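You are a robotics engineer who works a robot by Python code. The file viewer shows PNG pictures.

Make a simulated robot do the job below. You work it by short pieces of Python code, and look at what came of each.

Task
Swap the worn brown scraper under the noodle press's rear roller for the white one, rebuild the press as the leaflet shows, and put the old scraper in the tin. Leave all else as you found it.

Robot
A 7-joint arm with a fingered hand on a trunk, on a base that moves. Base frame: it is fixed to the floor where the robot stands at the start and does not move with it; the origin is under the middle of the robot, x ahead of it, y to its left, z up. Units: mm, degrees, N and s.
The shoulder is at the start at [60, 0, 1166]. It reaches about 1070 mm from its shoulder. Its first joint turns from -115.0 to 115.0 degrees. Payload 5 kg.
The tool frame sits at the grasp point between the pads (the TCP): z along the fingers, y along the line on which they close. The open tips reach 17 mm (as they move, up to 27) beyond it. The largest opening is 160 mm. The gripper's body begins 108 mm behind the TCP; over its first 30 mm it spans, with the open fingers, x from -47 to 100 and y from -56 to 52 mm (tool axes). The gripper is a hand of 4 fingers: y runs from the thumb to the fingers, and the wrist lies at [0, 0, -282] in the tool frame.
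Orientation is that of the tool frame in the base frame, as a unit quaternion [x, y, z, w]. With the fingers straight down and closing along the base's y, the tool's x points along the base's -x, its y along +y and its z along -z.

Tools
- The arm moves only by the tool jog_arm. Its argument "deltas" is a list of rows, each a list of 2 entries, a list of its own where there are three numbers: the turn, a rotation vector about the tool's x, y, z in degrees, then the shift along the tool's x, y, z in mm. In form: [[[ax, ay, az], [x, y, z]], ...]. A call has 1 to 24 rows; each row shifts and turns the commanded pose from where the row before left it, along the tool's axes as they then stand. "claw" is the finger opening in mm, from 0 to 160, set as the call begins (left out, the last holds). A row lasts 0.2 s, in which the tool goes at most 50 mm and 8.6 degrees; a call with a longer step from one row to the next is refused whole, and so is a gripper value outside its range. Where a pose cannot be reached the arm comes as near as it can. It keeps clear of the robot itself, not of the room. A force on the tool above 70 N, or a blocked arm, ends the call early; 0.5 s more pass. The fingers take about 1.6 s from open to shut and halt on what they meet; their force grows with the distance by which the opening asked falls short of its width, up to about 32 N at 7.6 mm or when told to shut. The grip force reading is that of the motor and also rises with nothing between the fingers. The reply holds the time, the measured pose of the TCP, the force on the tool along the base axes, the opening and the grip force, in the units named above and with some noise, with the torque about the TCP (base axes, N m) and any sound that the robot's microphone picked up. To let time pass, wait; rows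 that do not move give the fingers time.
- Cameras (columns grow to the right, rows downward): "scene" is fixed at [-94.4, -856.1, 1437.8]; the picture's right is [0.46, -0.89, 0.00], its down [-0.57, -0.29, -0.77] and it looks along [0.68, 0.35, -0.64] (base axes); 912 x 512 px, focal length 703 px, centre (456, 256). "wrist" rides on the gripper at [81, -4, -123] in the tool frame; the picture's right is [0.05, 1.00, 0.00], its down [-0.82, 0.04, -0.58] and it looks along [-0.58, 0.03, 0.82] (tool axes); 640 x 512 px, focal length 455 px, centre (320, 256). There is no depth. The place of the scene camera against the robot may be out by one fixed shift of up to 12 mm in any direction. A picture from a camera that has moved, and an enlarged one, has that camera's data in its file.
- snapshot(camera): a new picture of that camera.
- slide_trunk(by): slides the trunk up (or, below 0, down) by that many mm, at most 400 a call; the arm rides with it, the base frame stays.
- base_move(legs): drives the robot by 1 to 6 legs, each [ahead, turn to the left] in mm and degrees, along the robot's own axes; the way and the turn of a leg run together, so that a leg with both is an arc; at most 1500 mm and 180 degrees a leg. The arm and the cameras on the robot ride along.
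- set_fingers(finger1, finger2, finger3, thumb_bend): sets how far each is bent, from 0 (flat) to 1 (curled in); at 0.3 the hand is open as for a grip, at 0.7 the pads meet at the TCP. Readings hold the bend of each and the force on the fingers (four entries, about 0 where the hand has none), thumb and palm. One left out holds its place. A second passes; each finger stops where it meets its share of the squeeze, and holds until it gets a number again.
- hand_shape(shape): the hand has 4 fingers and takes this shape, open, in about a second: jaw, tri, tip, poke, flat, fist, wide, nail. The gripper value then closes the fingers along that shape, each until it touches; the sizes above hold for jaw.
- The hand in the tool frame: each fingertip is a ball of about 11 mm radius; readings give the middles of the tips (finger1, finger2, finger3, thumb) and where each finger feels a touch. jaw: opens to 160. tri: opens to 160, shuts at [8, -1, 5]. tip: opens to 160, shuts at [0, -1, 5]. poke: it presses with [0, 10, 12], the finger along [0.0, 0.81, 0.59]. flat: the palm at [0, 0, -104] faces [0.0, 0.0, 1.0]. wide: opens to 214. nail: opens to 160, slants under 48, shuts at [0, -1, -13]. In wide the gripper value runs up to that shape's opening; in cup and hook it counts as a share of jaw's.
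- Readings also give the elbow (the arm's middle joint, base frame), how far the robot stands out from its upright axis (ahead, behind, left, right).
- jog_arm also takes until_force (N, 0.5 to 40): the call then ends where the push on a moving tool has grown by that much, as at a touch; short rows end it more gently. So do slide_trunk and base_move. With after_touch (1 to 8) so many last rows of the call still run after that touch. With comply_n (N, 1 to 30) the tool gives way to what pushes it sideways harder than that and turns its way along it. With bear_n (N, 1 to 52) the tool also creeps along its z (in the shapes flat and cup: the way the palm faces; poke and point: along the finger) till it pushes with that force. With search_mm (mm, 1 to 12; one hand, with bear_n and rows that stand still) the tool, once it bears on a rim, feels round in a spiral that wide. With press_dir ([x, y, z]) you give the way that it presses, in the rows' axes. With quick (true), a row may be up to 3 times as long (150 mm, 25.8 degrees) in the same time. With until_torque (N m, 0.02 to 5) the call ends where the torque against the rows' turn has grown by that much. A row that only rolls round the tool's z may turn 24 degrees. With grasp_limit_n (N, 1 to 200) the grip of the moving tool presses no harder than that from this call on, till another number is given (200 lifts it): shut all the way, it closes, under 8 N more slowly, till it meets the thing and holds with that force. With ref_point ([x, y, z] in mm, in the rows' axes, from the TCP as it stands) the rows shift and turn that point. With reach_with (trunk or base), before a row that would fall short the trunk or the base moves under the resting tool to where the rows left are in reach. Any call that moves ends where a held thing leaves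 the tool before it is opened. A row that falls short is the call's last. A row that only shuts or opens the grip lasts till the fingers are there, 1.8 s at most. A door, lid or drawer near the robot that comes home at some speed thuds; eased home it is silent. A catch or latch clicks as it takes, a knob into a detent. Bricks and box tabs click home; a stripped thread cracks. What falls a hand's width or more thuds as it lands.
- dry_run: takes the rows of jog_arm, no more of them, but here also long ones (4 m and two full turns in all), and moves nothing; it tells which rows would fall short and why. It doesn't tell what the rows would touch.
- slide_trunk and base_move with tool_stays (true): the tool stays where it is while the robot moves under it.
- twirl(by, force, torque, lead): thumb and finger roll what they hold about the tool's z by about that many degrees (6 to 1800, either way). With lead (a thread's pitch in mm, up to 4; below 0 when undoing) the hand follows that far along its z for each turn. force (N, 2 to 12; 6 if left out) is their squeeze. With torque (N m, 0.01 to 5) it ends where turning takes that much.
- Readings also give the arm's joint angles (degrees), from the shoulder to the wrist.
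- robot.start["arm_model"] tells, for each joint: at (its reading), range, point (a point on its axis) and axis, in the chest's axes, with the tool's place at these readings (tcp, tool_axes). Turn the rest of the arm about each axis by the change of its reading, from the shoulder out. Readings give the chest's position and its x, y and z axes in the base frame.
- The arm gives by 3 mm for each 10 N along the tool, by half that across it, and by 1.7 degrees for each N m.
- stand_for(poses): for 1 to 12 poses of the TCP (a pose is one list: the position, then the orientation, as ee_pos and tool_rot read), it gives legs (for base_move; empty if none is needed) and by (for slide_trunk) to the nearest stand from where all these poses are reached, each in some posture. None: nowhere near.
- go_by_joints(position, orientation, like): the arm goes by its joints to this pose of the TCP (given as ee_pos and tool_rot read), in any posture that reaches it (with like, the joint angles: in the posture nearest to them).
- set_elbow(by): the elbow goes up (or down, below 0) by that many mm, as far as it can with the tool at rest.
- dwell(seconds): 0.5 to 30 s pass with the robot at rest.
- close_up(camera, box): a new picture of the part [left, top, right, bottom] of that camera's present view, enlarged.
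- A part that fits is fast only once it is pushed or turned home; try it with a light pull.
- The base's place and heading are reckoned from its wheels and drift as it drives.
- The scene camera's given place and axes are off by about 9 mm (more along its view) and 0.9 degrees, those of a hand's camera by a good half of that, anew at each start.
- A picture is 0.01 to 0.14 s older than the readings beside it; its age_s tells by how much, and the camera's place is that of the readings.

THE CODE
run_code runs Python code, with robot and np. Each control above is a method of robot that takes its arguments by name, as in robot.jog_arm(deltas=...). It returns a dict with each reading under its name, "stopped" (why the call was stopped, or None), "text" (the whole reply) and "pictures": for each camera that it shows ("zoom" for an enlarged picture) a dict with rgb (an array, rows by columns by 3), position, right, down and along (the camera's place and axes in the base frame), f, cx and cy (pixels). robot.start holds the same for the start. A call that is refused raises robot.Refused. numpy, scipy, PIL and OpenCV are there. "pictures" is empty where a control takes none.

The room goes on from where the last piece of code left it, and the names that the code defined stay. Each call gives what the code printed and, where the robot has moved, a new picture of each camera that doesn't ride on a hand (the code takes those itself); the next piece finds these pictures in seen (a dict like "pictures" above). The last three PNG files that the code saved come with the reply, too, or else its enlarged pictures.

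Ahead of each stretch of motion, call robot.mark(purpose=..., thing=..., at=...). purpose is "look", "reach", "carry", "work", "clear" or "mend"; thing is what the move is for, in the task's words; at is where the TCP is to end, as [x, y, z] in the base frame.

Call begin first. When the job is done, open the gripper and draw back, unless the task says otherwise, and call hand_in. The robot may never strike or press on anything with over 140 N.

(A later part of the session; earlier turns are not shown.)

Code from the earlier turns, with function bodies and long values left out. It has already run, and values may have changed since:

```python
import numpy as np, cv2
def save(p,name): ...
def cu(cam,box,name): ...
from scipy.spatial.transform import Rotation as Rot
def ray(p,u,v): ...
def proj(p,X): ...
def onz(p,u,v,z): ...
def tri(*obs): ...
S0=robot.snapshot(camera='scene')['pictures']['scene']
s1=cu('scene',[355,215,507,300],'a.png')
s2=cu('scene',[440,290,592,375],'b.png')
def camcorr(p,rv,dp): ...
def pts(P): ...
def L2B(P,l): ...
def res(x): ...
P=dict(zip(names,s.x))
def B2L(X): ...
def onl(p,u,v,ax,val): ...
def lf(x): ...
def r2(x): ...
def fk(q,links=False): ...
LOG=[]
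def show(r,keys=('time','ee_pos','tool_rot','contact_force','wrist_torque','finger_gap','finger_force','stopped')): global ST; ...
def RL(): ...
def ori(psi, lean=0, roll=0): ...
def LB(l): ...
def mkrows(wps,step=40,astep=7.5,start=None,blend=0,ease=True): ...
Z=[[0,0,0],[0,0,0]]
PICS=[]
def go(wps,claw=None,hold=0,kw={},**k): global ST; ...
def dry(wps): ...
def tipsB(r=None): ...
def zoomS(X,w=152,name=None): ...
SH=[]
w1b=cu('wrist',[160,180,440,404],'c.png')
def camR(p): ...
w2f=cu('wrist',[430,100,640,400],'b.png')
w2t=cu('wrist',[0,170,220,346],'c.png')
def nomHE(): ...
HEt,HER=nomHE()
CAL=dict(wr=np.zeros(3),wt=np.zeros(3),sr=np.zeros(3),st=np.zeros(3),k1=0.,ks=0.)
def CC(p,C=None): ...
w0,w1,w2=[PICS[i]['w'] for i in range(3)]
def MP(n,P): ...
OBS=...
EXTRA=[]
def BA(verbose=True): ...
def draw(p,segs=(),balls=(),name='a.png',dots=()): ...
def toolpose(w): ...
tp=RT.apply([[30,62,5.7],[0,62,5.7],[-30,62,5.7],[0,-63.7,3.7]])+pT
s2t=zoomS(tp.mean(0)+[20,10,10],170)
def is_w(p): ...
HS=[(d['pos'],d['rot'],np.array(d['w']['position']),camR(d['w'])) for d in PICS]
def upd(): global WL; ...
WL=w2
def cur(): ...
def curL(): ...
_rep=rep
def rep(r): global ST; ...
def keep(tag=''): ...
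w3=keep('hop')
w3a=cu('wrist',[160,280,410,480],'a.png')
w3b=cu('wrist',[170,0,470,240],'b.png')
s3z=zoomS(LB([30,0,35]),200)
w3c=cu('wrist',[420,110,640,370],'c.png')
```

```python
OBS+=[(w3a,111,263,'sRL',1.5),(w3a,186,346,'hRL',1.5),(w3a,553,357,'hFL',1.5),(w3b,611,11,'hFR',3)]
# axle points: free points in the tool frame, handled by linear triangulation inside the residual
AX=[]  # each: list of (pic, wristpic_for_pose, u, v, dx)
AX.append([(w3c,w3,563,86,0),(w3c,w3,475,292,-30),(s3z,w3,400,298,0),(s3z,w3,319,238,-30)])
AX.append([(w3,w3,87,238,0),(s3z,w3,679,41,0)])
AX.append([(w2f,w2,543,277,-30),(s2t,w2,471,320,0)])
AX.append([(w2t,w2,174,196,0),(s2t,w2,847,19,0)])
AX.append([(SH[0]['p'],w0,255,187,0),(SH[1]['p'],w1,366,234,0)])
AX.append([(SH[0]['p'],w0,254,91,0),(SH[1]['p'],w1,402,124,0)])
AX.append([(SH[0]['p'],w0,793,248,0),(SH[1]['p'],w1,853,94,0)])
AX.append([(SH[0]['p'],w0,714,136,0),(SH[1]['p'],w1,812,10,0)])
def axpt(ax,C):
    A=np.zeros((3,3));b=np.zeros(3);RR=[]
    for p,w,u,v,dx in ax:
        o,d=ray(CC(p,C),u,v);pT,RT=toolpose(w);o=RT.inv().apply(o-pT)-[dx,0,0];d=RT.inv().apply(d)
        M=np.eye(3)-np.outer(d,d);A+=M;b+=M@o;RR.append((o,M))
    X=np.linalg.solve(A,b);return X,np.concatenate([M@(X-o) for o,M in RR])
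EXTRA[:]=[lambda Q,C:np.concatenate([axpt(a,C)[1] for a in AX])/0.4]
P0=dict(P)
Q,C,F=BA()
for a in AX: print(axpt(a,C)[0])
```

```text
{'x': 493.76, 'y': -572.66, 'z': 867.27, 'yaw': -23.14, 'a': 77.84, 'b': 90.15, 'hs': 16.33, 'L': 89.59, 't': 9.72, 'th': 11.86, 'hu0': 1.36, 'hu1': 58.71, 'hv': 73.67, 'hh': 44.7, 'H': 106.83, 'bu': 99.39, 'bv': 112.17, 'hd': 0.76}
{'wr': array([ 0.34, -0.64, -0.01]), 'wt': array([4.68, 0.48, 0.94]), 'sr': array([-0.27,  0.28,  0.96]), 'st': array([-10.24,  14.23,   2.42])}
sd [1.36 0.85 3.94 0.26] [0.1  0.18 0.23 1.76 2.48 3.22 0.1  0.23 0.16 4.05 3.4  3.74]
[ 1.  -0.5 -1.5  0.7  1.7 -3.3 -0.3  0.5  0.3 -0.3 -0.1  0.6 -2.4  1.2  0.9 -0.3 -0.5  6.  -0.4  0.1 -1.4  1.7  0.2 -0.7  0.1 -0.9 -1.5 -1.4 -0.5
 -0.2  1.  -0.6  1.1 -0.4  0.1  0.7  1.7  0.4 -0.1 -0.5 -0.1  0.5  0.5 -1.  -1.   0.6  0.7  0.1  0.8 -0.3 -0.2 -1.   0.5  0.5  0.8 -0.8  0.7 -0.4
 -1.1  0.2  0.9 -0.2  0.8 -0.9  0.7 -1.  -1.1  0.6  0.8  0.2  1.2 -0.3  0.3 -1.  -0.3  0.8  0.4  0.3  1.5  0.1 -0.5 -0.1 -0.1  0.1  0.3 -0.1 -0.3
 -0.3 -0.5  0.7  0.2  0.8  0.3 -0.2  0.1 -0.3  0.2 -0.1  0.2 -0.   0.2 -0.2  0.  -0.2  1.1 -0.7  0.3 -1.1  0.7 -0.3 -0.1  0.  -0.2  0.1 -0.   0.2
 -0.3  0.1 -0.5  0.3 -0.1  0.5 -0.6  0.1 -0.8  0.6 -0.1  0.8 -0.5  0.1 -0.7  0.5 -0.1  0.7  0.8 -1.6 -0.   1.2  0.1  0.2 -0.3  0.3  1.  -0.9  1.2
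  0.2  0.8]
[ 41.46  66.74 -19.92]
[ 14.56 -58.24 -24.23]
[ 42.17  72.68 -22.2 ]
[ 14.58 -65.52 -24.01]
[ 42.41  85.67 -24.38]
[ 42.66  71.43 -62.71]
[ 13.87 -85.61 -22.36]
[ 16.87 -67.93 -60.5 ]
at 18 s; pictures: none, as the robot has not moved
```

```python
OBS=[o for o in OBS if not (o[0] is w1b and o[3]=='bFL')]
EXTRA.append(lambda Q,C:np.array([Q['a']-78,Q['b']-90,Q['t']-10,Q['th']-12,Q['L']-90])/0.3)
Q,C,F=BA(False);P.update(Q);CAL.update(C);P0=dict(P);print({k:float(round(v,2)) for k,v in Q.items()},C)
print(curL())
HOP=cur()
robot.mark(purpose='reach',thing='hopper',at=HOP[0].tolist())
r=robot.jog_arm(deltas=[Z],claw=0,grasp_limit_n=12);rep(r);print(r['fingertips'],r['bend'])
HOP=cur()
save(WL,'a.png');zoomS(LB([30,0,35]),200,'b.png')
```

```text
{'x': 493.57, 'y': -572.92, 'z': 867.0, 'yaw': -23.16, 'a': 77.95, 'b': 90.21, 'hs': 16.32, 'L': 89.77, 't': 9.77, 'th': 11.93, 'hu0': 1.34, 'hu1': 58.76, 'hv': 73.74, 'hh': 44.73, 'H': 107.16, 'bu': 99.76, 'bv': 111.93, 'hd': 0.76} {'wr': array([ 0.33, -0.68,  0.01]), 'wt': array([4.85, 0.07, 0.81]), 'sr': array([-0.29,  0.33,  0.97]), 'st': array([-10.92,  14.4 ,   1.24])}
(array([30.4, -2.9, 35.5]), 'psi 90.4 lean 0.3 roll -0.1')
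t 19.7 [30.4 -2.7 35.3] psi 90.4 lean 0.3 roll -0.1 F [-0.3 -0.1  0.7] T [-0.02 -0.01  0.02] gap 48.4 gf 11.5 ff [2.4, 2.4, 2.5, 0.1, 7.2, 0.0] q [-23.5, 45.0, -44.1, 103.0, 24.9, 57.5, 107.0]  ['mean force: [0.02, -0.13, 0.04]', 'touch: [[30.1, 24.4, 2.5], [-0.5, 25.6, 3.2], [-30.0, 25.4, 2.8], [-0.3, -28.3, -0.9]]', "joints allow a turn about the tool's z of: [120.0, -340.0]"]
[[29.9, 33.5, 5.7], [0.3, 34.2, 6.0], [-29.9, 34.0, 6.4], [-0.7, -38.4, 4.1]] [0.58, 0.58, 0.58, 0.57]
at 20 s; pictures: scene, a.png, b.png
```

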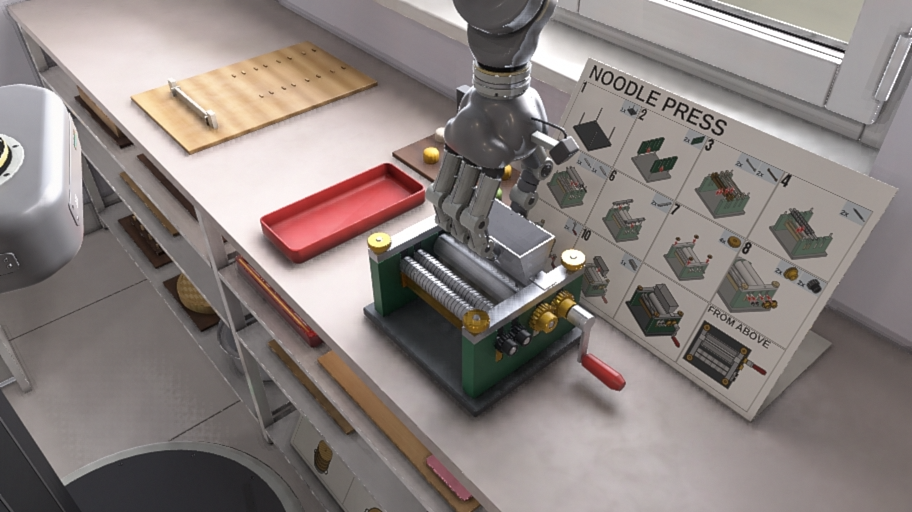

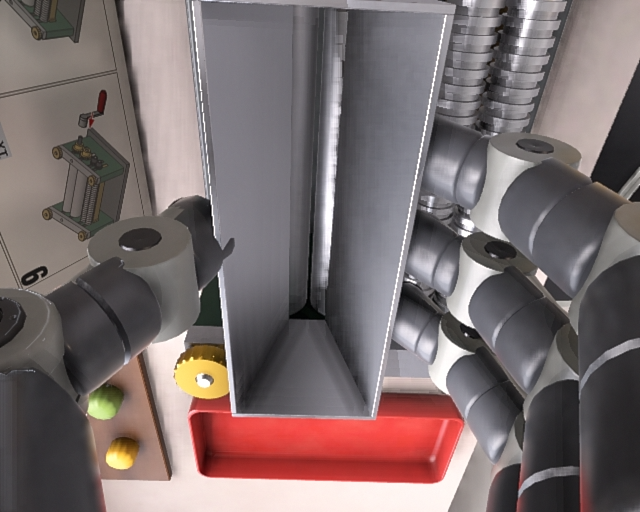

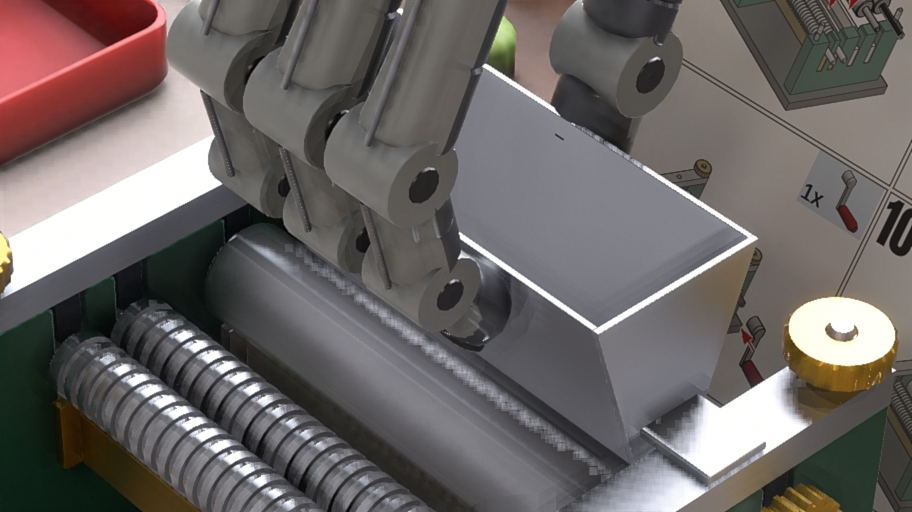

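```python
s4z=zoomS(LB([30,0,35]),200);w4=keep('hopgrip');TIP4=ST['fingertips']
def up(dz,R=None,p=None):
    p0,R0_=cur();return ((p if p is not None else p0)+np.array([0,0,dz]),R or R0_)
robot.mark(purpose='carry',thing='hopper',at=LB([110,520,-68]).tolist())
go([up(22)],step=6,hold=2,kw=dict(until_force=12))
save(WL,'a.png');zoomS(LB([30,-40,35]),200,'b.png')
```

```text
t 21.3 [30.6 -2.  58.3] psi 90.3 lean 0.2 roll -0.0 F [-0.4  0.1 -0.7] T [-0.01 -0.01 -0.01] gap 47.5 gf 11.9 ff [3.9, 3.8, 3.9, 0.1, 11.0, 0.1] q [-24.6, 42.9, -45.7, 103.0, 22.4, 59.8, 107.5]  ['mean force: [0.0, -0.05, -0.47]', 'touch: [[30.1, 25.6, 4.6], [0.1, 25.1, 4.2], [-30.0, 24.8, 4.1], [-0.8, -28.3, -1.1]]', "joints allow a turn about the tool's z of: [130.0, -340.0]"]
at 21 s; pictures: scene, a.png, b.png
```

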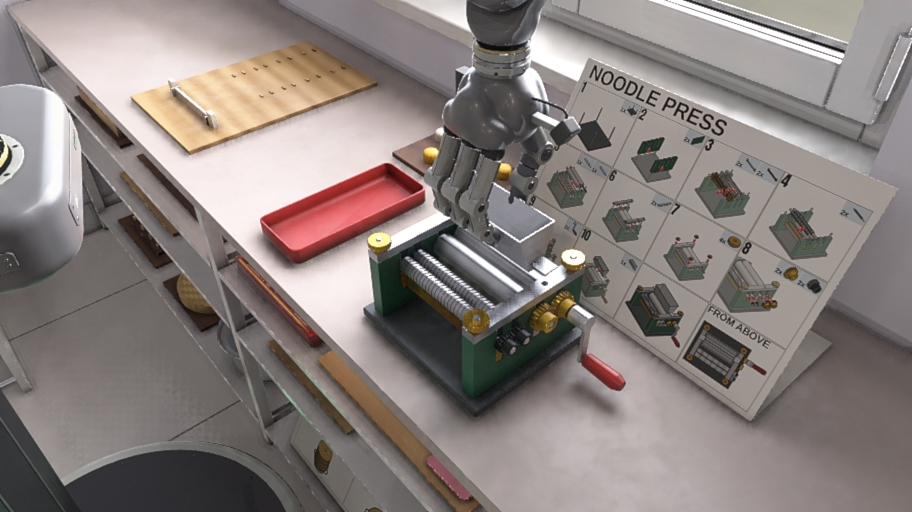

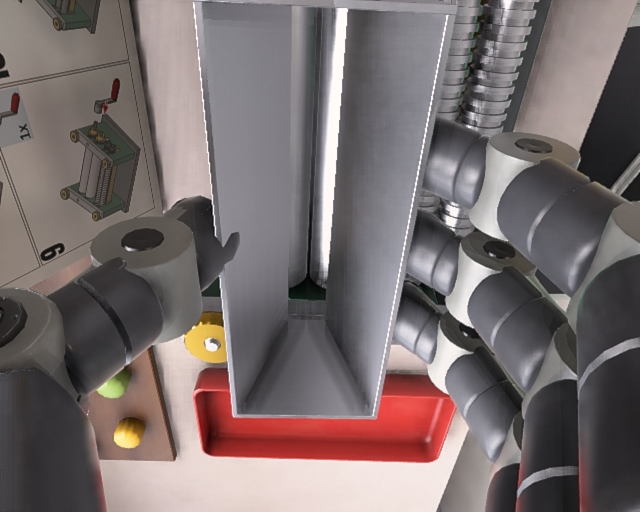

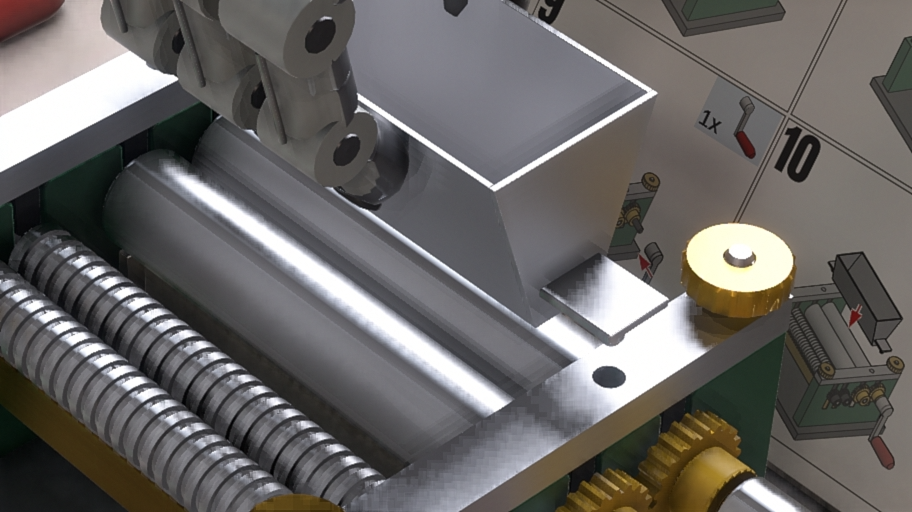

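```python
def onl(p,u,v,ax,val):
    o,d=ray(CC(p),u,v); o2=B2L(o); d2=B2L(o+d)-o2
    return o2+d2*(val-o2[ax])/d2[ax]
q=zoomS(LB([30,-40,35]),200)
print('hole',onl(q,609,377,2,0),'peg tip',onl(q,613,342,1,-89.3),'bottom FR',onl(q,537,327,1,-72.3),'top FR',onl(q,494,190,1,-72.3),'tab',onl(q,611,335,1,-99.3),onl(q,668,298,1,-99.3))
zt=-119
for nm,uv,h in [('tin1',(295,253),22),('tin2',(263,219),22),('tin3',(390,165),22),('tin4',(425,187),22),('bd RR',(377,84),10),('bd RL',(306,41),10),('bd FR',(191,150),10),('bd FL',(131,100),10),('edge1',(500,512),0),('edge2',(290,300),0),('dump',(392,153),8)]:
    print(nm,onl(S0,*uv,2,zt+h))
print([B2L(f).round(1) for f in F])
zoomS(LB([30,-85,20]),100,'a.png')
```

```text
hole [ 30.01 -90.22   0.  ] peg tip [ 31.32 -89.3   10.71] bottom FR [ 20.89 -72.3   10.58] top FR [  1.59 -72.3   66.33] tab [ 18.49 -99.3   27.29] [ 39.04 -99.3   27.77]
tin1 [-114.57  264.39  -97.  ]
tin2 [-109.54  369.11  -97.  ]
tin3 [129.88 362.81 -97.  ]
tin4 [133.67 271.49 -97.  ]
bd RR [ 303.96  645.84 -109.  ]
bd RL [ 308.02  934.06 -109.  ]
bd FR [-100.44  656.35 -109.  ]
bd FL [-109.59  918.41 -109.  ]
edge1 [-159.94 -220.85 -119.  ]
edge2 [-161.78  204.67 -119.  ]
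dump [ 168.27  410.5  -111.  ]
[array([203.3, 181.1, -94.3]), array([205.9, 262.8, -98.1]), array([263.2, 220.8, -95.3]), array([266.1, 302.8, -96.9]), array([205.3, 341.3, -97.3]), array([264.1, 381.2, -96.5])]
at 21 s; pictures: a.png
```

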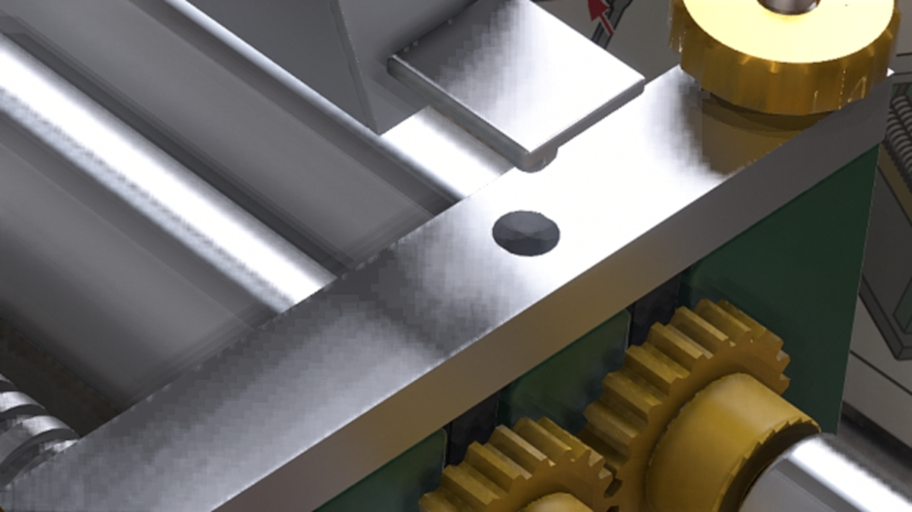

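```python
RH=HOP[1]
robot.mark(purpose='carry',thing='hopper',at=LB([100,515,-71]).tolist())
go([(LB([30,0,85]),RH,25),(LB([40,170,85]),RH),(LB([100,515,0]),RH),(LB([100,515,-58]),RH,25)],step=45,blend=1.0)
w5=keep('hop2');save(WL,'a.png')
go([(LB([100,515,-80]),RH)],step=2.5,ease=False,kw=dict(until_force=2.5))
zoomS(LB([100,515,-80]),200,'b.png')
```

```text
t 25.3 [100.  515.9 -56.4] psi 90.3 lean 0.3 roll -0.1 F [ 0.1  0.  -1.6] T [ 0.02  0.01 -0.02] gap 46.9 gf 11.7 ff [3.6, 3.6, 3.6, 0.1, 10.5, 0.0] q [-69.4, 61.2, -39.6, 86.6, 31.3, 58.5, 159.8]  ['touch: [[29.5, 24.9, 3.9], [0.2, 24.6, 4.1], [-29.4, 25.4, 4.7], [0.2, -28.3, -0.8]]', "joints allow a turn about the tool's z of: [40.0, -360.0]"]
!! stopped in row 10: the force on the tool changed by as much as was asked; the commanded pose now lies on the row's line, as far along as the tool got l left (down, up): [-774.0, 216.0]
robot x, y, heading: [128.5, -131.1, -40.4]
stands out: [599.0, 302.0, 477.0, 345.0]
chest position: [125.6, -128.4, 1164.3]
chest axes: [[0.7617, -0.6479, -0.0001], [0.6479, 0.7617, -0.0003], [0.0003, 0.0001, 1.0]]
stopped in row 10: the force on the tool changed by as much as was asked; the commanded pose now lies on the row's line, as far along as the tool got
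t 27.8 [100.3 513.5 -76.6] psi 90.4 lean 0.2 roll -0.1 F [ 0.7 -0.3 -1.1] T [-0.01 -0.01  0.01] gap 47.7 gf 11.9 ff [4.1, 4.1, 4.1, 0.0, 11.6, 0.1] q [-68.7, 63.0, -38.8, 86.0, 32.7, 57.0, 159.6] stopped in row 10: the force on the tool changed by as much as was asked; the commanded pose now lies on the row's line, as far along as the tool got ['touch: [[29.8, 24.8, 2.7], [0.0, 25.5, 2.8], [-29.6, 25.2, 3.7], [-0.1, -29.2, -0.6]]', "joints allow a turn about the tool's z of: [40.0, -360.0]", "stopped in row 10: the force on the tool changed by as much as was asked; the commanded pose now lies on the row's line, as far along as the tool got"]
at 28 s; pictures: scene, a.png, b.png
```

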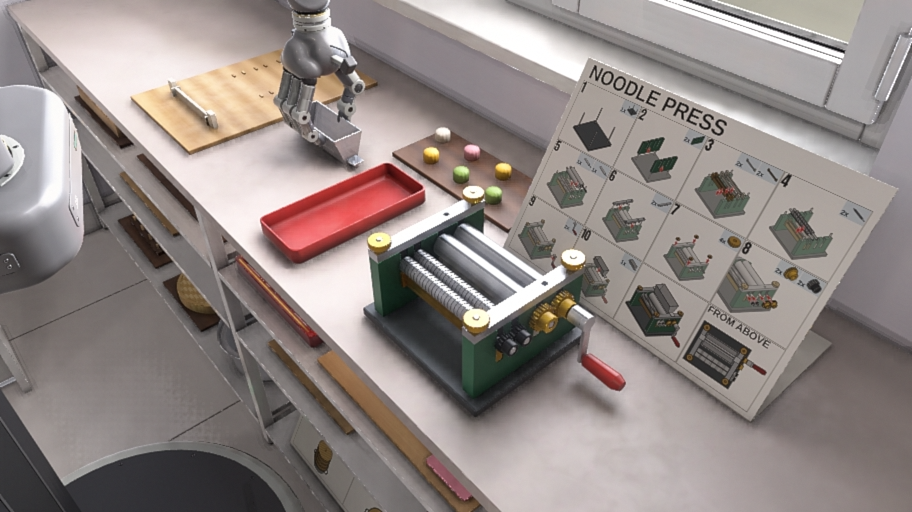

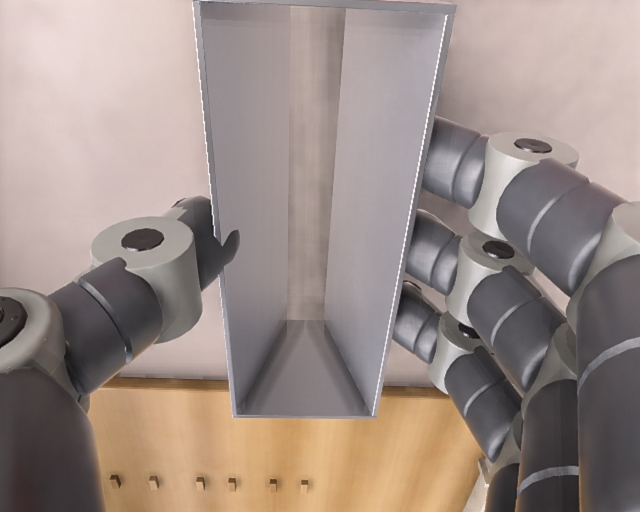

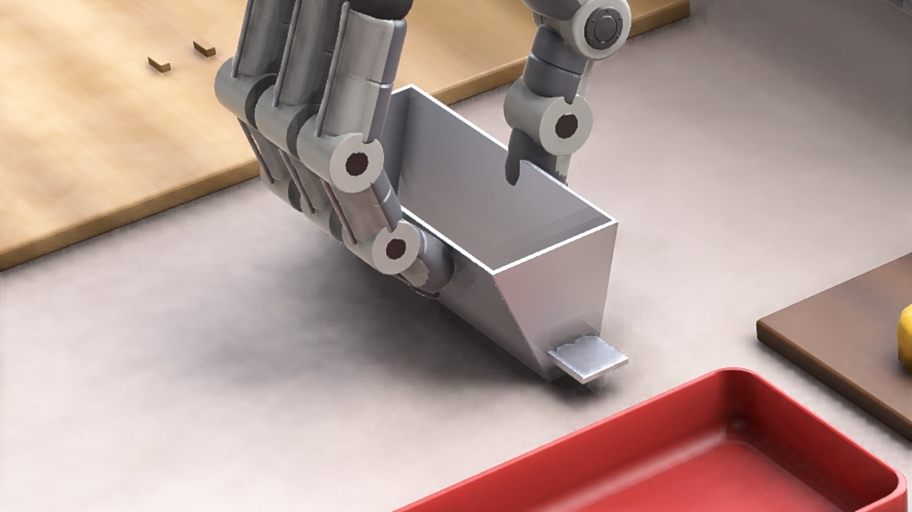

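```python
def rep(r):
    global ST;ST=r;upd()
    F=RL().inv().apply(r['contact_force']);Tq=RL().inv().apply(r['wrist_torque'])
    if 'mean force' in r: F=RL().inv().apply(r['mean force'])
    extra=[l for l in r['text'].split('\n') if l.split(':')[0] not in ('time','ee_pos','tool_rot','contact_force','wrist_torque','finger_gap','finger_force','shape','bend','finger forces','fingertips','joint angles','elbow','trunk travel left (down, up)','robot x, y, heading','stands out','chest position','chest axes','mean force',"joints allow a turn about the tool's z of")]
    print('t',r['time'],*curL(),'Fm' if 'mean force' in r else 'F',F.round(1),'T',Tq.round(2),'gap',r['finger_gap'],'gf',r['finger_force'],'ff',r['finger forces'],'q',np.round(r['joint angles']).astype(int).tolist(),extra)
def go(wps,claw=None,hold=0,kw={},**k):
    rows=mkrows(wps,**k)+[Z]*hold
    while rows:
        a=dict(deltas=rows[:24],**kw)
        if claw is not None:a['claw']=claw
        r=robot.jog_arm(**a);rows=rows[24:]
        LOG.append({k:v for k,v in r.items() if k!='pictures'})
        if r['stopped'] or 'short' in r['text']: break
    rep(r);return r
def grip(claw,**kw):
    r=robot.jog_arm(deltas=[Z],claw=claw,**kw);rep(r);return r
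HOPD=cur();w6=keep('hopdown')
robot.mark(purpose='clear',thing='hopper',at=LB([100,514,-20]).tolist())
grip(85)
w7=keep('hopopen');save(WL,'a.png')
robot.mark(purpose='reach',thing='rear left nut',at=LB([78,90,17]).tolist())
go([up(60)+(30,),(LB([90,330,70]),ori(125)),(LB([78,90,85]),ori(180))],step=45,blend=1.0)
r=robot.hand_shape(shape='tip');rep(r);print(r['fingertips'],r['bend'])
w8=keep('tip0');save(WL,'b.png');s8=zoomS(LB([78,70,120]),330,'c.png')
```

```text
t 29.1 [100.  513.2 -76.9] psi 90.4 lean 0.1 roll -0.0 Fm [ 0.1 -0.2 -0.2] T [ 0.    0.   -0.03] gap 83.1 gf 0.1 ff [0.0, 0.0, 0.0, 0.0, 0.0, 0.1] q [-69, 63, -39, 86, 33, 57, 160] []
t 32.6 [80.6 89.5 86.6] psi 180.2 lean -0.2 roll -0.1 F [-0.1 -0.9 -0.4] T [ 0.   -0.01  0.04] gap 83.7 gf 0.0 ff [0.1, 0.1, 0.0, 0.0, 0.0, 0.0] q [-20, 34, -25, 100, 3, 57, 44] []
t 33.5 [80.2 90.1 87.7] psi 180.0 lean -0.0 roll -0.1 F [-0.   0.3  0.1] T [ 0.   -0.01 -0.01] gap 158.8 gf 0.0 ff [0.0, 0.0, 0.0, 0.0, 0.0, 0.0] q [-20, 34, -25, 100, 3, 58, 44] []
[[29.4, 118.8, -9.9], [0.3, 90.2, 6.4], [-30.1, 120.2, -10.3], [-0.3, -91.2, 5.4]] [0.07, 0.3, 0.06, 0.31]
at 33 s; pictures: scene, a.png, b.png, c.png
```

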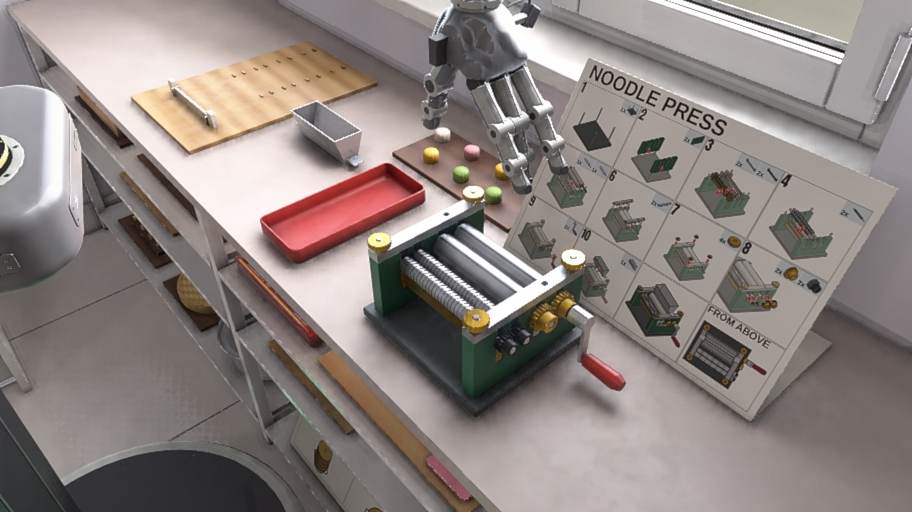

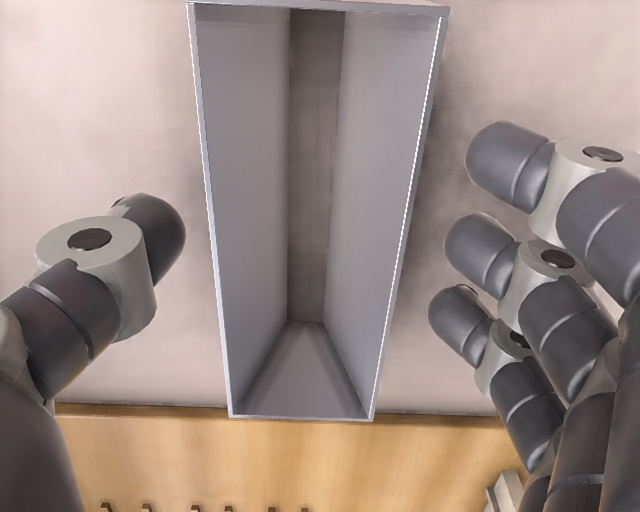

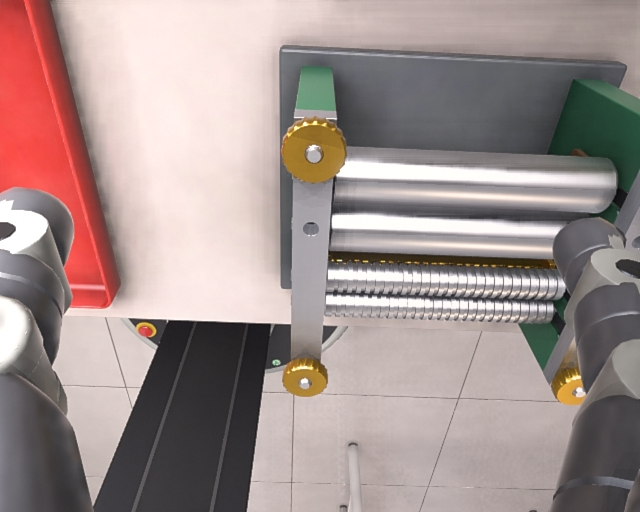

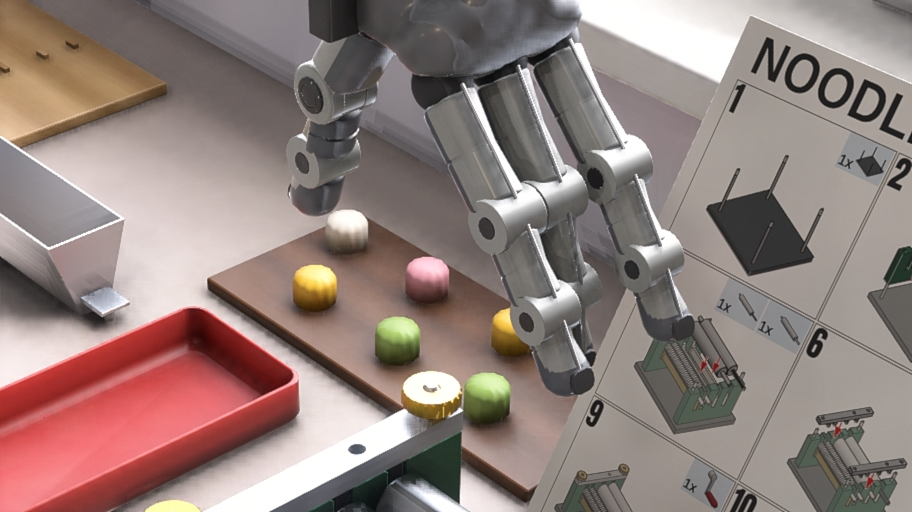

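```python
w8a=cu('wrist',[230,40,480,240],'a.png')
w8b=cu('wrist',[240,250,440,410],'b.png')
w8c=cu('wrist',[440,50,640,410],'c.png')
```

```text
at 33 s; pictures: a.png, b.png, c.png
```

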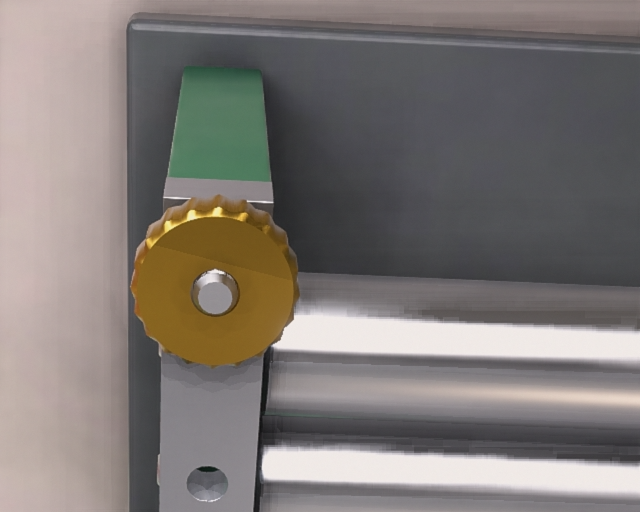

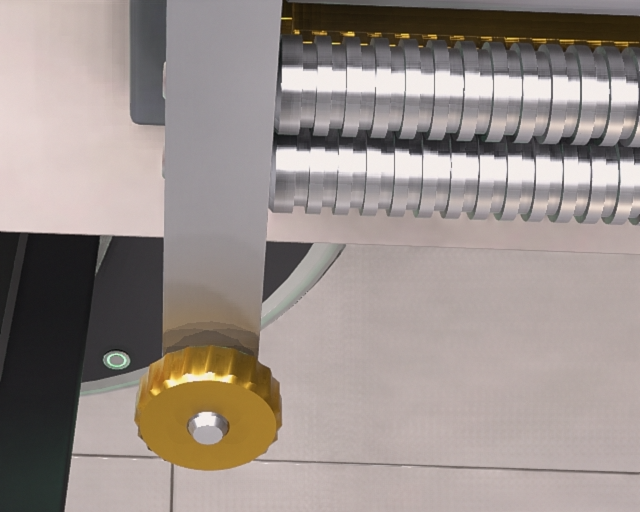

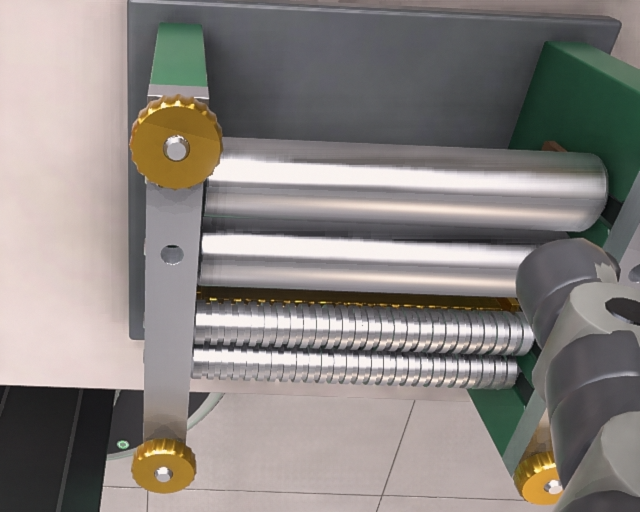

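```python
_MP=MP
def MP(n,P):
    L,b,t,th,H=P['L'],P['b'],P['t'],P['th'],P['H']
    d=dict(oL=(30,b,0),oR=(30,-b,0),cRLo=(L,b+t,0),cRLi=(L,b-t,0),pRLo=(L,b+t,-H),pRLi=(L,b-t,-H),pRRi=(L,-b+t,-H))
    return d[n] if n in d else _MP(n,P)
S1=robot.snapshot(camera='scene')['pictures']['scene']
sRL=zoomS(LB([55,90,10]),152,'a.png')
OBS+=[(w8a,215,297,'sRL',1.2),(w8a,207,484,'oL',1.5),(w8a,163,197,'cRLo',2),(w8a,273,202,'cRLi',2),(w8a,182,67,'pRLo',3),(w8a,262,70,'pRLi',3),(w8b,207,434,'sFL',1.5),(w8c,554,488,'sFR',1.5),(w8c,546,41,'pRRi',2),(q,609,377,'oR',1.5)]
Q,C,F=BA()
P.update(Q);CAL.update(C);P0=dict(P);print(curL())
print('nut top edge L/R',onl(w8a,137,290,2,13),onl(w8a,294,292,2,13),'hole centre',onl(w8a,215,292,2,13))
for z in (11,12,13,14): print(z,onl(w8b,208,425,2,z),onl(w3a,113,256,2,z),onl(s1,145,148,2,z),onl(s2,218,169,2,z))
print(np.mean([R.inv().apply(c-p) for p,R,c,Rc in HS],0),np.std([R.inv().apply(c-p) for p,R,c,Rc in HS],0),HEt,len(HS))
print((Rot.concatenate([R.inv()*Rc for p,R,c,Rc in HS]).mean()*HER.inv()).as_rotvec()*57.3)
```

```text
{'x': 495.16, 'y': -571.92, 'z': 867.17, 'yaw': -22.88, 'a': 77.86, 'b': 90.09, 'hs': 16.21, 'L': 89.74, 't': 9.82, 'th': 11.94, 'hu0': 1.37, 'hu1': 58.68, 'hv': 73.6, 'hh': 44.61, 'H': 106.62, 'bu': 99.84, 'bv': 111.8, 'hd': 0.79}
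{'wr': array([ 0.41, -0.4 , -0.15]), 'wt': array([2.99, 1.76, 2.  ]), 'sr': array([-0.36,  0.1 ,  0.81]), 'st': array([-7.63, 12.08,  3.22])}
sd [0.25 0.17 4.   0.14] [0.08 0.09 0.13 0.51 2.31 3.25 0.09 0.14 0.09 2.19 3.29 2.92]
[ 1.5 -0.9 -1.3  1.   1.8 -3.1 -0.2  0.1  0.8 -0.5 -0.5  1.  -2.1  1.4  0.9  0.  -0.   5.7 -0.2  0.3 -1.3  2.2 -0.5 -0.7 -1.7 -1.3 -0.7 -0.4  0.5
 -0.4  1.1 -0.3  0.3  0.4  1.6 -0.1 -0.4  0.8  0.1 -0.9  0.7  0.8 -0.2  0.8  1.3 -0.7  0.1 -0.4 -0.2 -2.4  0.5  0.8 -0.2  0.1  0.  -0.2 -0.1 -0.6
 -0.1  0.5  0.4 -1.1 -1.   0.7  0.7  0.2  0.8 -0.3 -0.2 -1.1  0.4  0.6  0.7 -0.7  0.7 -0.5 -1.1  0.3  0.9 -0.1  0.8 -0.8  0.6 -1.2 -1.1  0.6  0.8
  0.3  1.2 -0.2  0.3 -1.2 -0.4  0.9  0.4  0.5  1.4  0.3 -0.3 -0.  -0.1  0.2  0.2  0.  -0.4 -0.2 -0.5  0.6  0.1  0.6  0.5 -0.3  0.2 -0.5  0.3 -0.2
  0.2 -0.1  0.2 -0.2  0.1 -0.2  1.2 -0.8  0.3 -1.2  0.8 -0.3 -0.4  0.1 -0.5  0.4 -0.1  0.5 -0.5  0.1 -0.8  0.5 -0.1  0.8 -0.8  0.1 -1.   0.8 -0.1
  1.  -0.7  0.1 -0.9  0.7 -0.1  0.9 -0.5  0.3 -0.6 -0.2 -0.9  1.  -1.  -0.4  0.7  0.4  0.5 -0.4  0.1  0.8 -0.6  1.   0.3  0.8]
(array([79.5, 88.1, 87.6]), 'psi 179.7 lean -0.0 roll -0.1')
nut top edge L/R [ 77.37 103.93  13.  ] [78.34 76.01 13.  ] hole centre [77.66 90.06 13.  ]
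11 [-82.52  89.87  11.  ] [79.15 94.62 11.  ] [-75.83  93.66  11.  ] [-76.   -87.93  11.  ]
12 [-81.31  89.87  12.  ] [78.83 93.41 12.  ] [-76.49  92.6   12.  ] [-76.67 -88.67  12.  ]
13 [-80.1   89.87  13.  ] [78.51 92.2  13.  ] [-77.16  91.53  13.  ] [-77.34 -89.4   13.  ]
14 [-78.89  89.87  14.  ] [78.19 90.99 14.  ] [-77.83  90.47  14.  ] [-78.   -90.14  14.  ]
[  81.71   -5.35 -123.15] [0.88 0.8  0.74] [  80.92   -5.17 -122.62] 11
[-0.02 -0.04 -0.01]
at 33 s; pictures: a.png
```

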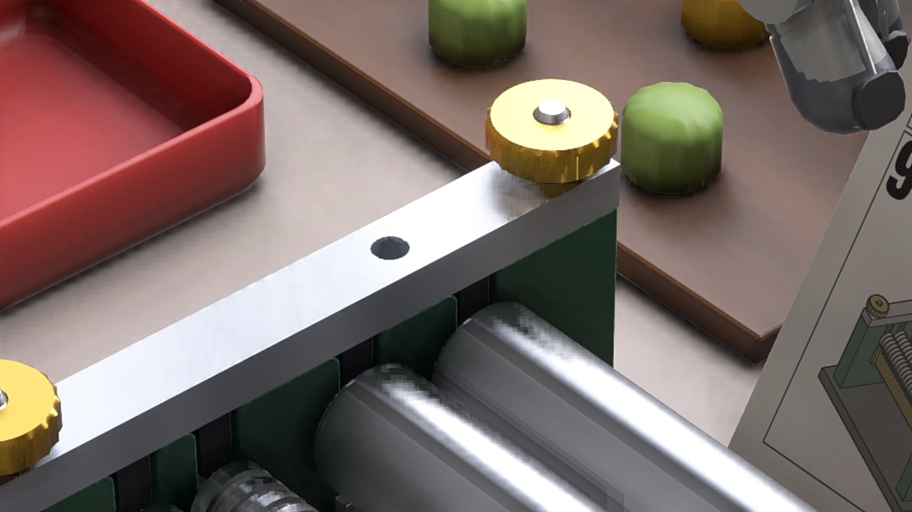

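```python
OBS=[o for o in OBS if not (o[0] is w1b and o[3]=='sFL')]
OBS+=[(sRL,552,106,'sRL',1.5),(sRL,390,248,'oL',1.5)]
HEt=np.mean([R.inv().apply(c-p) for p,R,c,Rc in HS],0)
Q,C,F=BA(False);P.update(Q);CAL.update(C);P0=dict(P);print({k:float(round(v,2)) for k,v in Q.items()},C)
STUD=dict(RL=(77.9,90.1),FL=(-77.9,90.1),FR=(-77.9,-90.1),RR=(77.9,-90.1))
def nutpose(n,w=14.5): return LB([STUD[n][0],STUD[n][1]-1,w]),ori(180)
go([nutpose('RL',45),nutpose('RL')+(15,)],claw=46,step=20,hold=2)
w9=keep('RL');save(WL,'a.png');s9=zoomS(LB([78,90,15]),152,'b.png');print(ST['fingertips'])
```

```text
{'x': 495.24, 'y': -571.93, 'z': 867.47, 'yaw': -22.89, 'a': 77.82, 'b': 90.17, 'hs': 16.24, 'L': 89.74, 't': 9.81, 'th': 11.94, 'hu0': 1.36, 'hu1': 58.66, 'hv': 73.6, 'hh': 44.6, 'H': 106.79, 'bu': 99.87, 'bv': 111.77, 'hd': 0.7} {'wr': array([ 0.44, -0.4 , -0.17]), 'wt': array([2.92, 1.96, 1.74]), 'sr': array([-0.36,  0.09,  0.83]), 'st': array([-7.49, 11.89,  2.8 ])}
t 35.6 [76.9 88.8 13.6] psi 179.8 lean -0.1 roll 0.1 Fm [ 0.   0.  -0.2] T [-0.   -0.02 -0.02] gap 49.6 gf 0.0 ff [0.0, 0.1, 0.1, 0.0, 0.0, 0.0] q [-18, 41, -22, 101, 9, 48, 44] []
[[30.0, 125.1, -14.9], [0.1, 33.6, 5.7], [-30.4, 123.6, -14.7], [0.6, -39.9, 3.6]]
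at 36 s; pictures: scene, a.png, b.png
```

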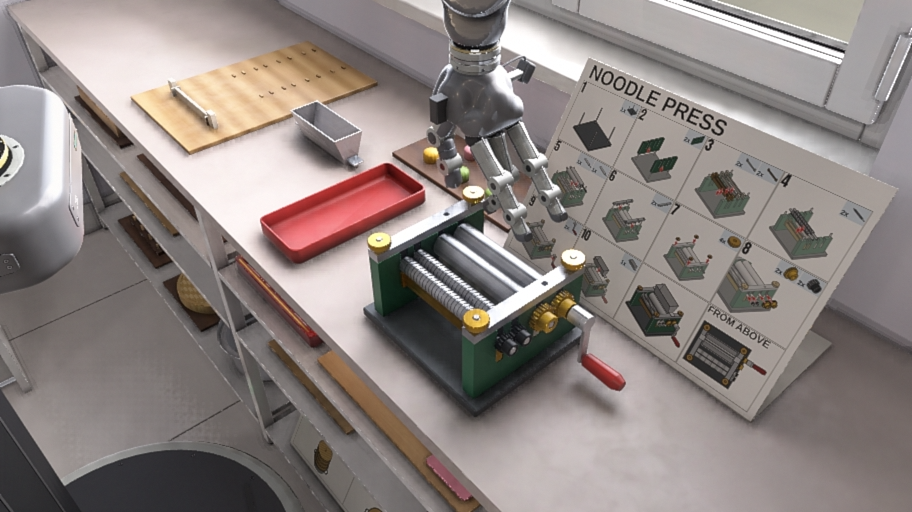

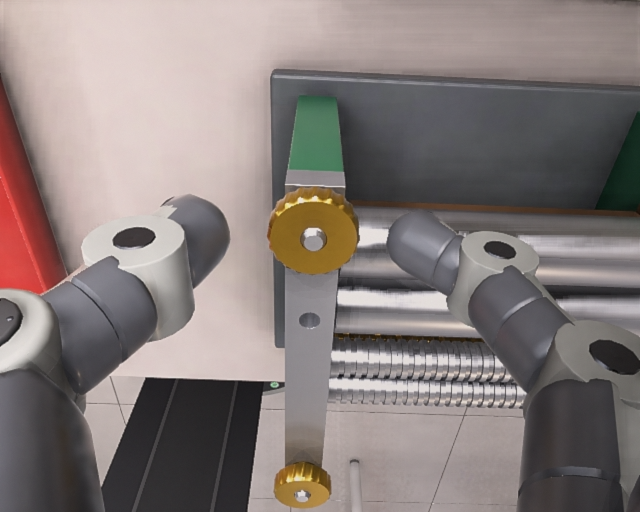

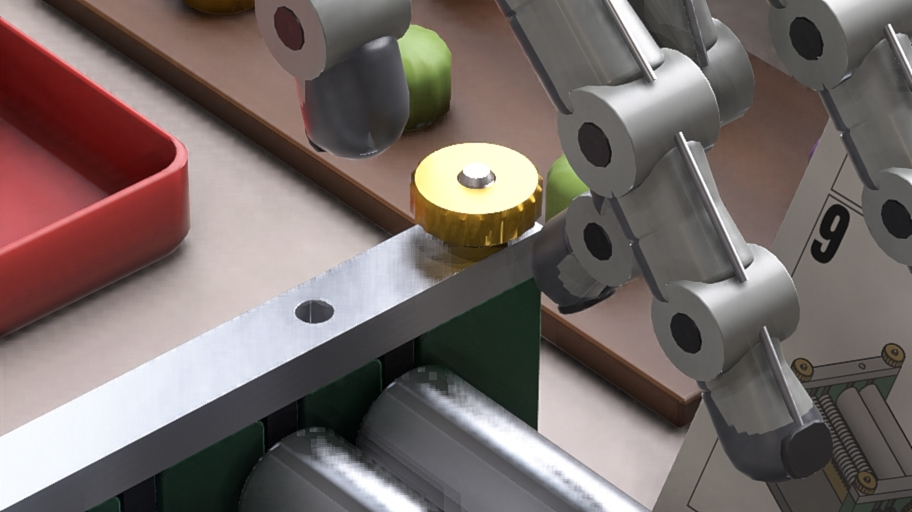

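```python
def tipsW(w=None,t=None):
    p,R=toolpose(w or WL);return R.apply(np.array(t if t is not None else ST['fingertips']))+p
def circ(c,r,ax=2,n=40):
    th=np.linspace(0,2*np.pi,n);a=[i for i in range(3) if i!=ax];X=np.tile(np.array(c,float),(n,1));X[:,a[0]]+=r*np.cos(th);X[:,a[1]]+=r*np.sin(th);return LB(X)
w9a=cu('wrist',[140,110,490,390],'a.png')
segs=[circ([77.9,90.1,14.3],14.5),circ([77.9,90.1,4.3],14.5),circ([30,90.1,0],3.7),circ([77.9,90.1,16.2],2.5)]
draw(w9a,segs,[(x,11) for x in tipsW()],'a.png',dots=tipsW())
draw(s9,segs,[(x,11) for x in tipsW()],'b.png',dots=tipsW())
```

```text
at 36 s; pictures: a.png, b.png
```

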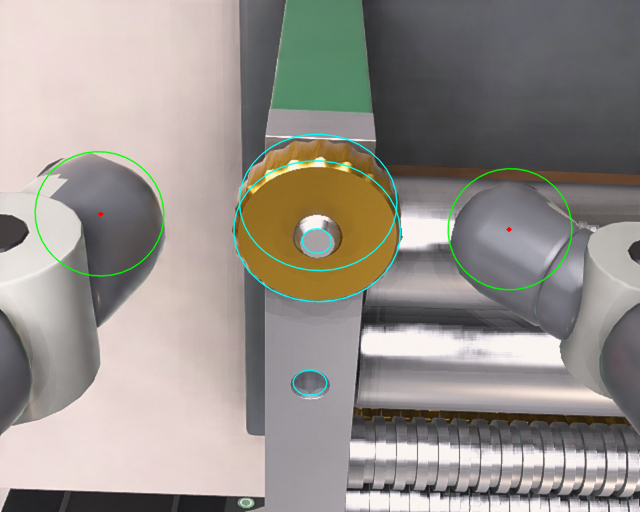

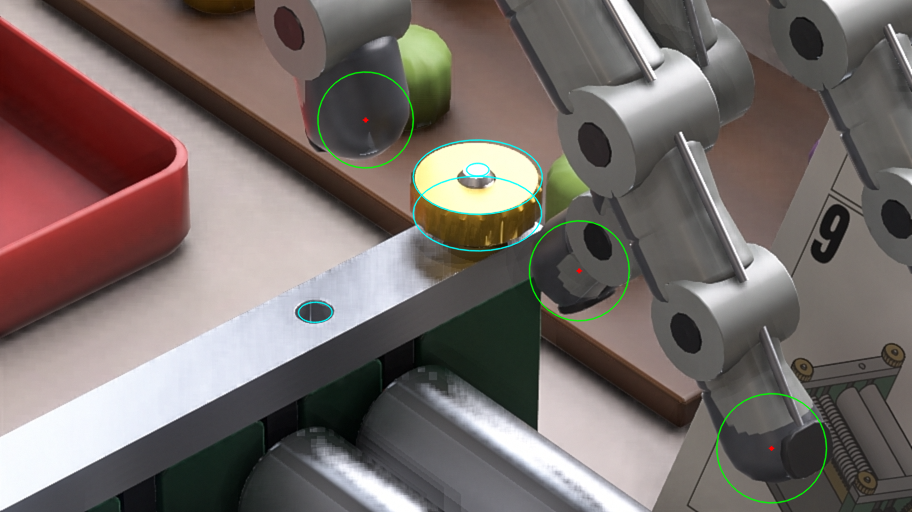

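```python
EXTRA.append(lambda Q,C:np.array([(Q['z']-863.6)/0.5]))
w9b=cu('wrist',[250,150,380,350],'c.png')
OBS+=[(w9a,317,242,'sRL',1.2),(w9a,310,385,'oL',1.5),(w9,303,497,'sFL',1)]
Q,C,F=BA(False);P.update(Q);CAL.update(C);P0=dict(P);print({k:float(round(v,2)) for k,v in Q.items()},C);print(curL())
go([nutpose('RL',14)],step=10)
robot.mark(purpose='work',thing='rear left nut',at=nutpose('RL',17)[0].tolist())
r=robot.twirl(by=-720,lead=-1.5);rep(r);print(r['fingertips'])
w10=keep('RL2');cu('wrist',[140,110,490,390],'a.png');s10=zoomS(LB([78,90,19]),152,'b.png')
```

```text
{'x': 495.16, 'y': -571.99, 'z': 863.65, 'yaw': -22.93, 'a': 77.83, 'b': 90.18, 'hs': 16.16, 'L': 89.78, 't': 9.82, 'th': 11.97, 'hu0': 1.38, 'hu1': 58.69, 'hv': 73.62, 'hh': 44.55, 'H': 106.82, 'bu': 99.89, 'bv': 111.8, 'hd': 0.7} {'wr': array([ 0.41, -0.4 , -0.12]), 'wt': array([ 2.91, -0.45,  4.82]), 'sr': array([-0.36,  0.13,  0.85]), 'st': array([-7.97, 14.92,  5.02])}
(array([76.9, 88.9, 17.4]), 'psi 179.9 lean -0.1 roll 0.1')
t 36.3 [77.5 89.6 12.4] psi 180.4 lean 0.0 roll -0.0 F [ 0.2 -0.2 -0.7] T [ 0.01 -0.01 -0.01] gap 45.9 gf 0.1 ff [0.1, 0.1, 0.1, 0.1, 0.1, 0.0] q [-18, 42, -22, 101, 10, 48, 44] []
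t 114.2 [ 75.2 102.8  12.4] psi 252.0 lean 0.1 roll 3.0 Fm [0.3 0.6 0.1] T [-0.02  0.04 -0.01] gap 57.0 gf 0.0 ff [0.0, 0.0, 0.0, 0.0, 0.0, 0.0] q [-1, 39, 0, 102, -7, 46, -15] ['fingers rolled: -313.0', 'strokes: 8']
[[30.5, 121.2, -11.8], [0.1, 39.0, 6.3], [-29.6, 121.7, -14.1], [0.2, -40.7, 3.2]]
at 114 s; pictures: scene, c.png, a.png, b.png
```

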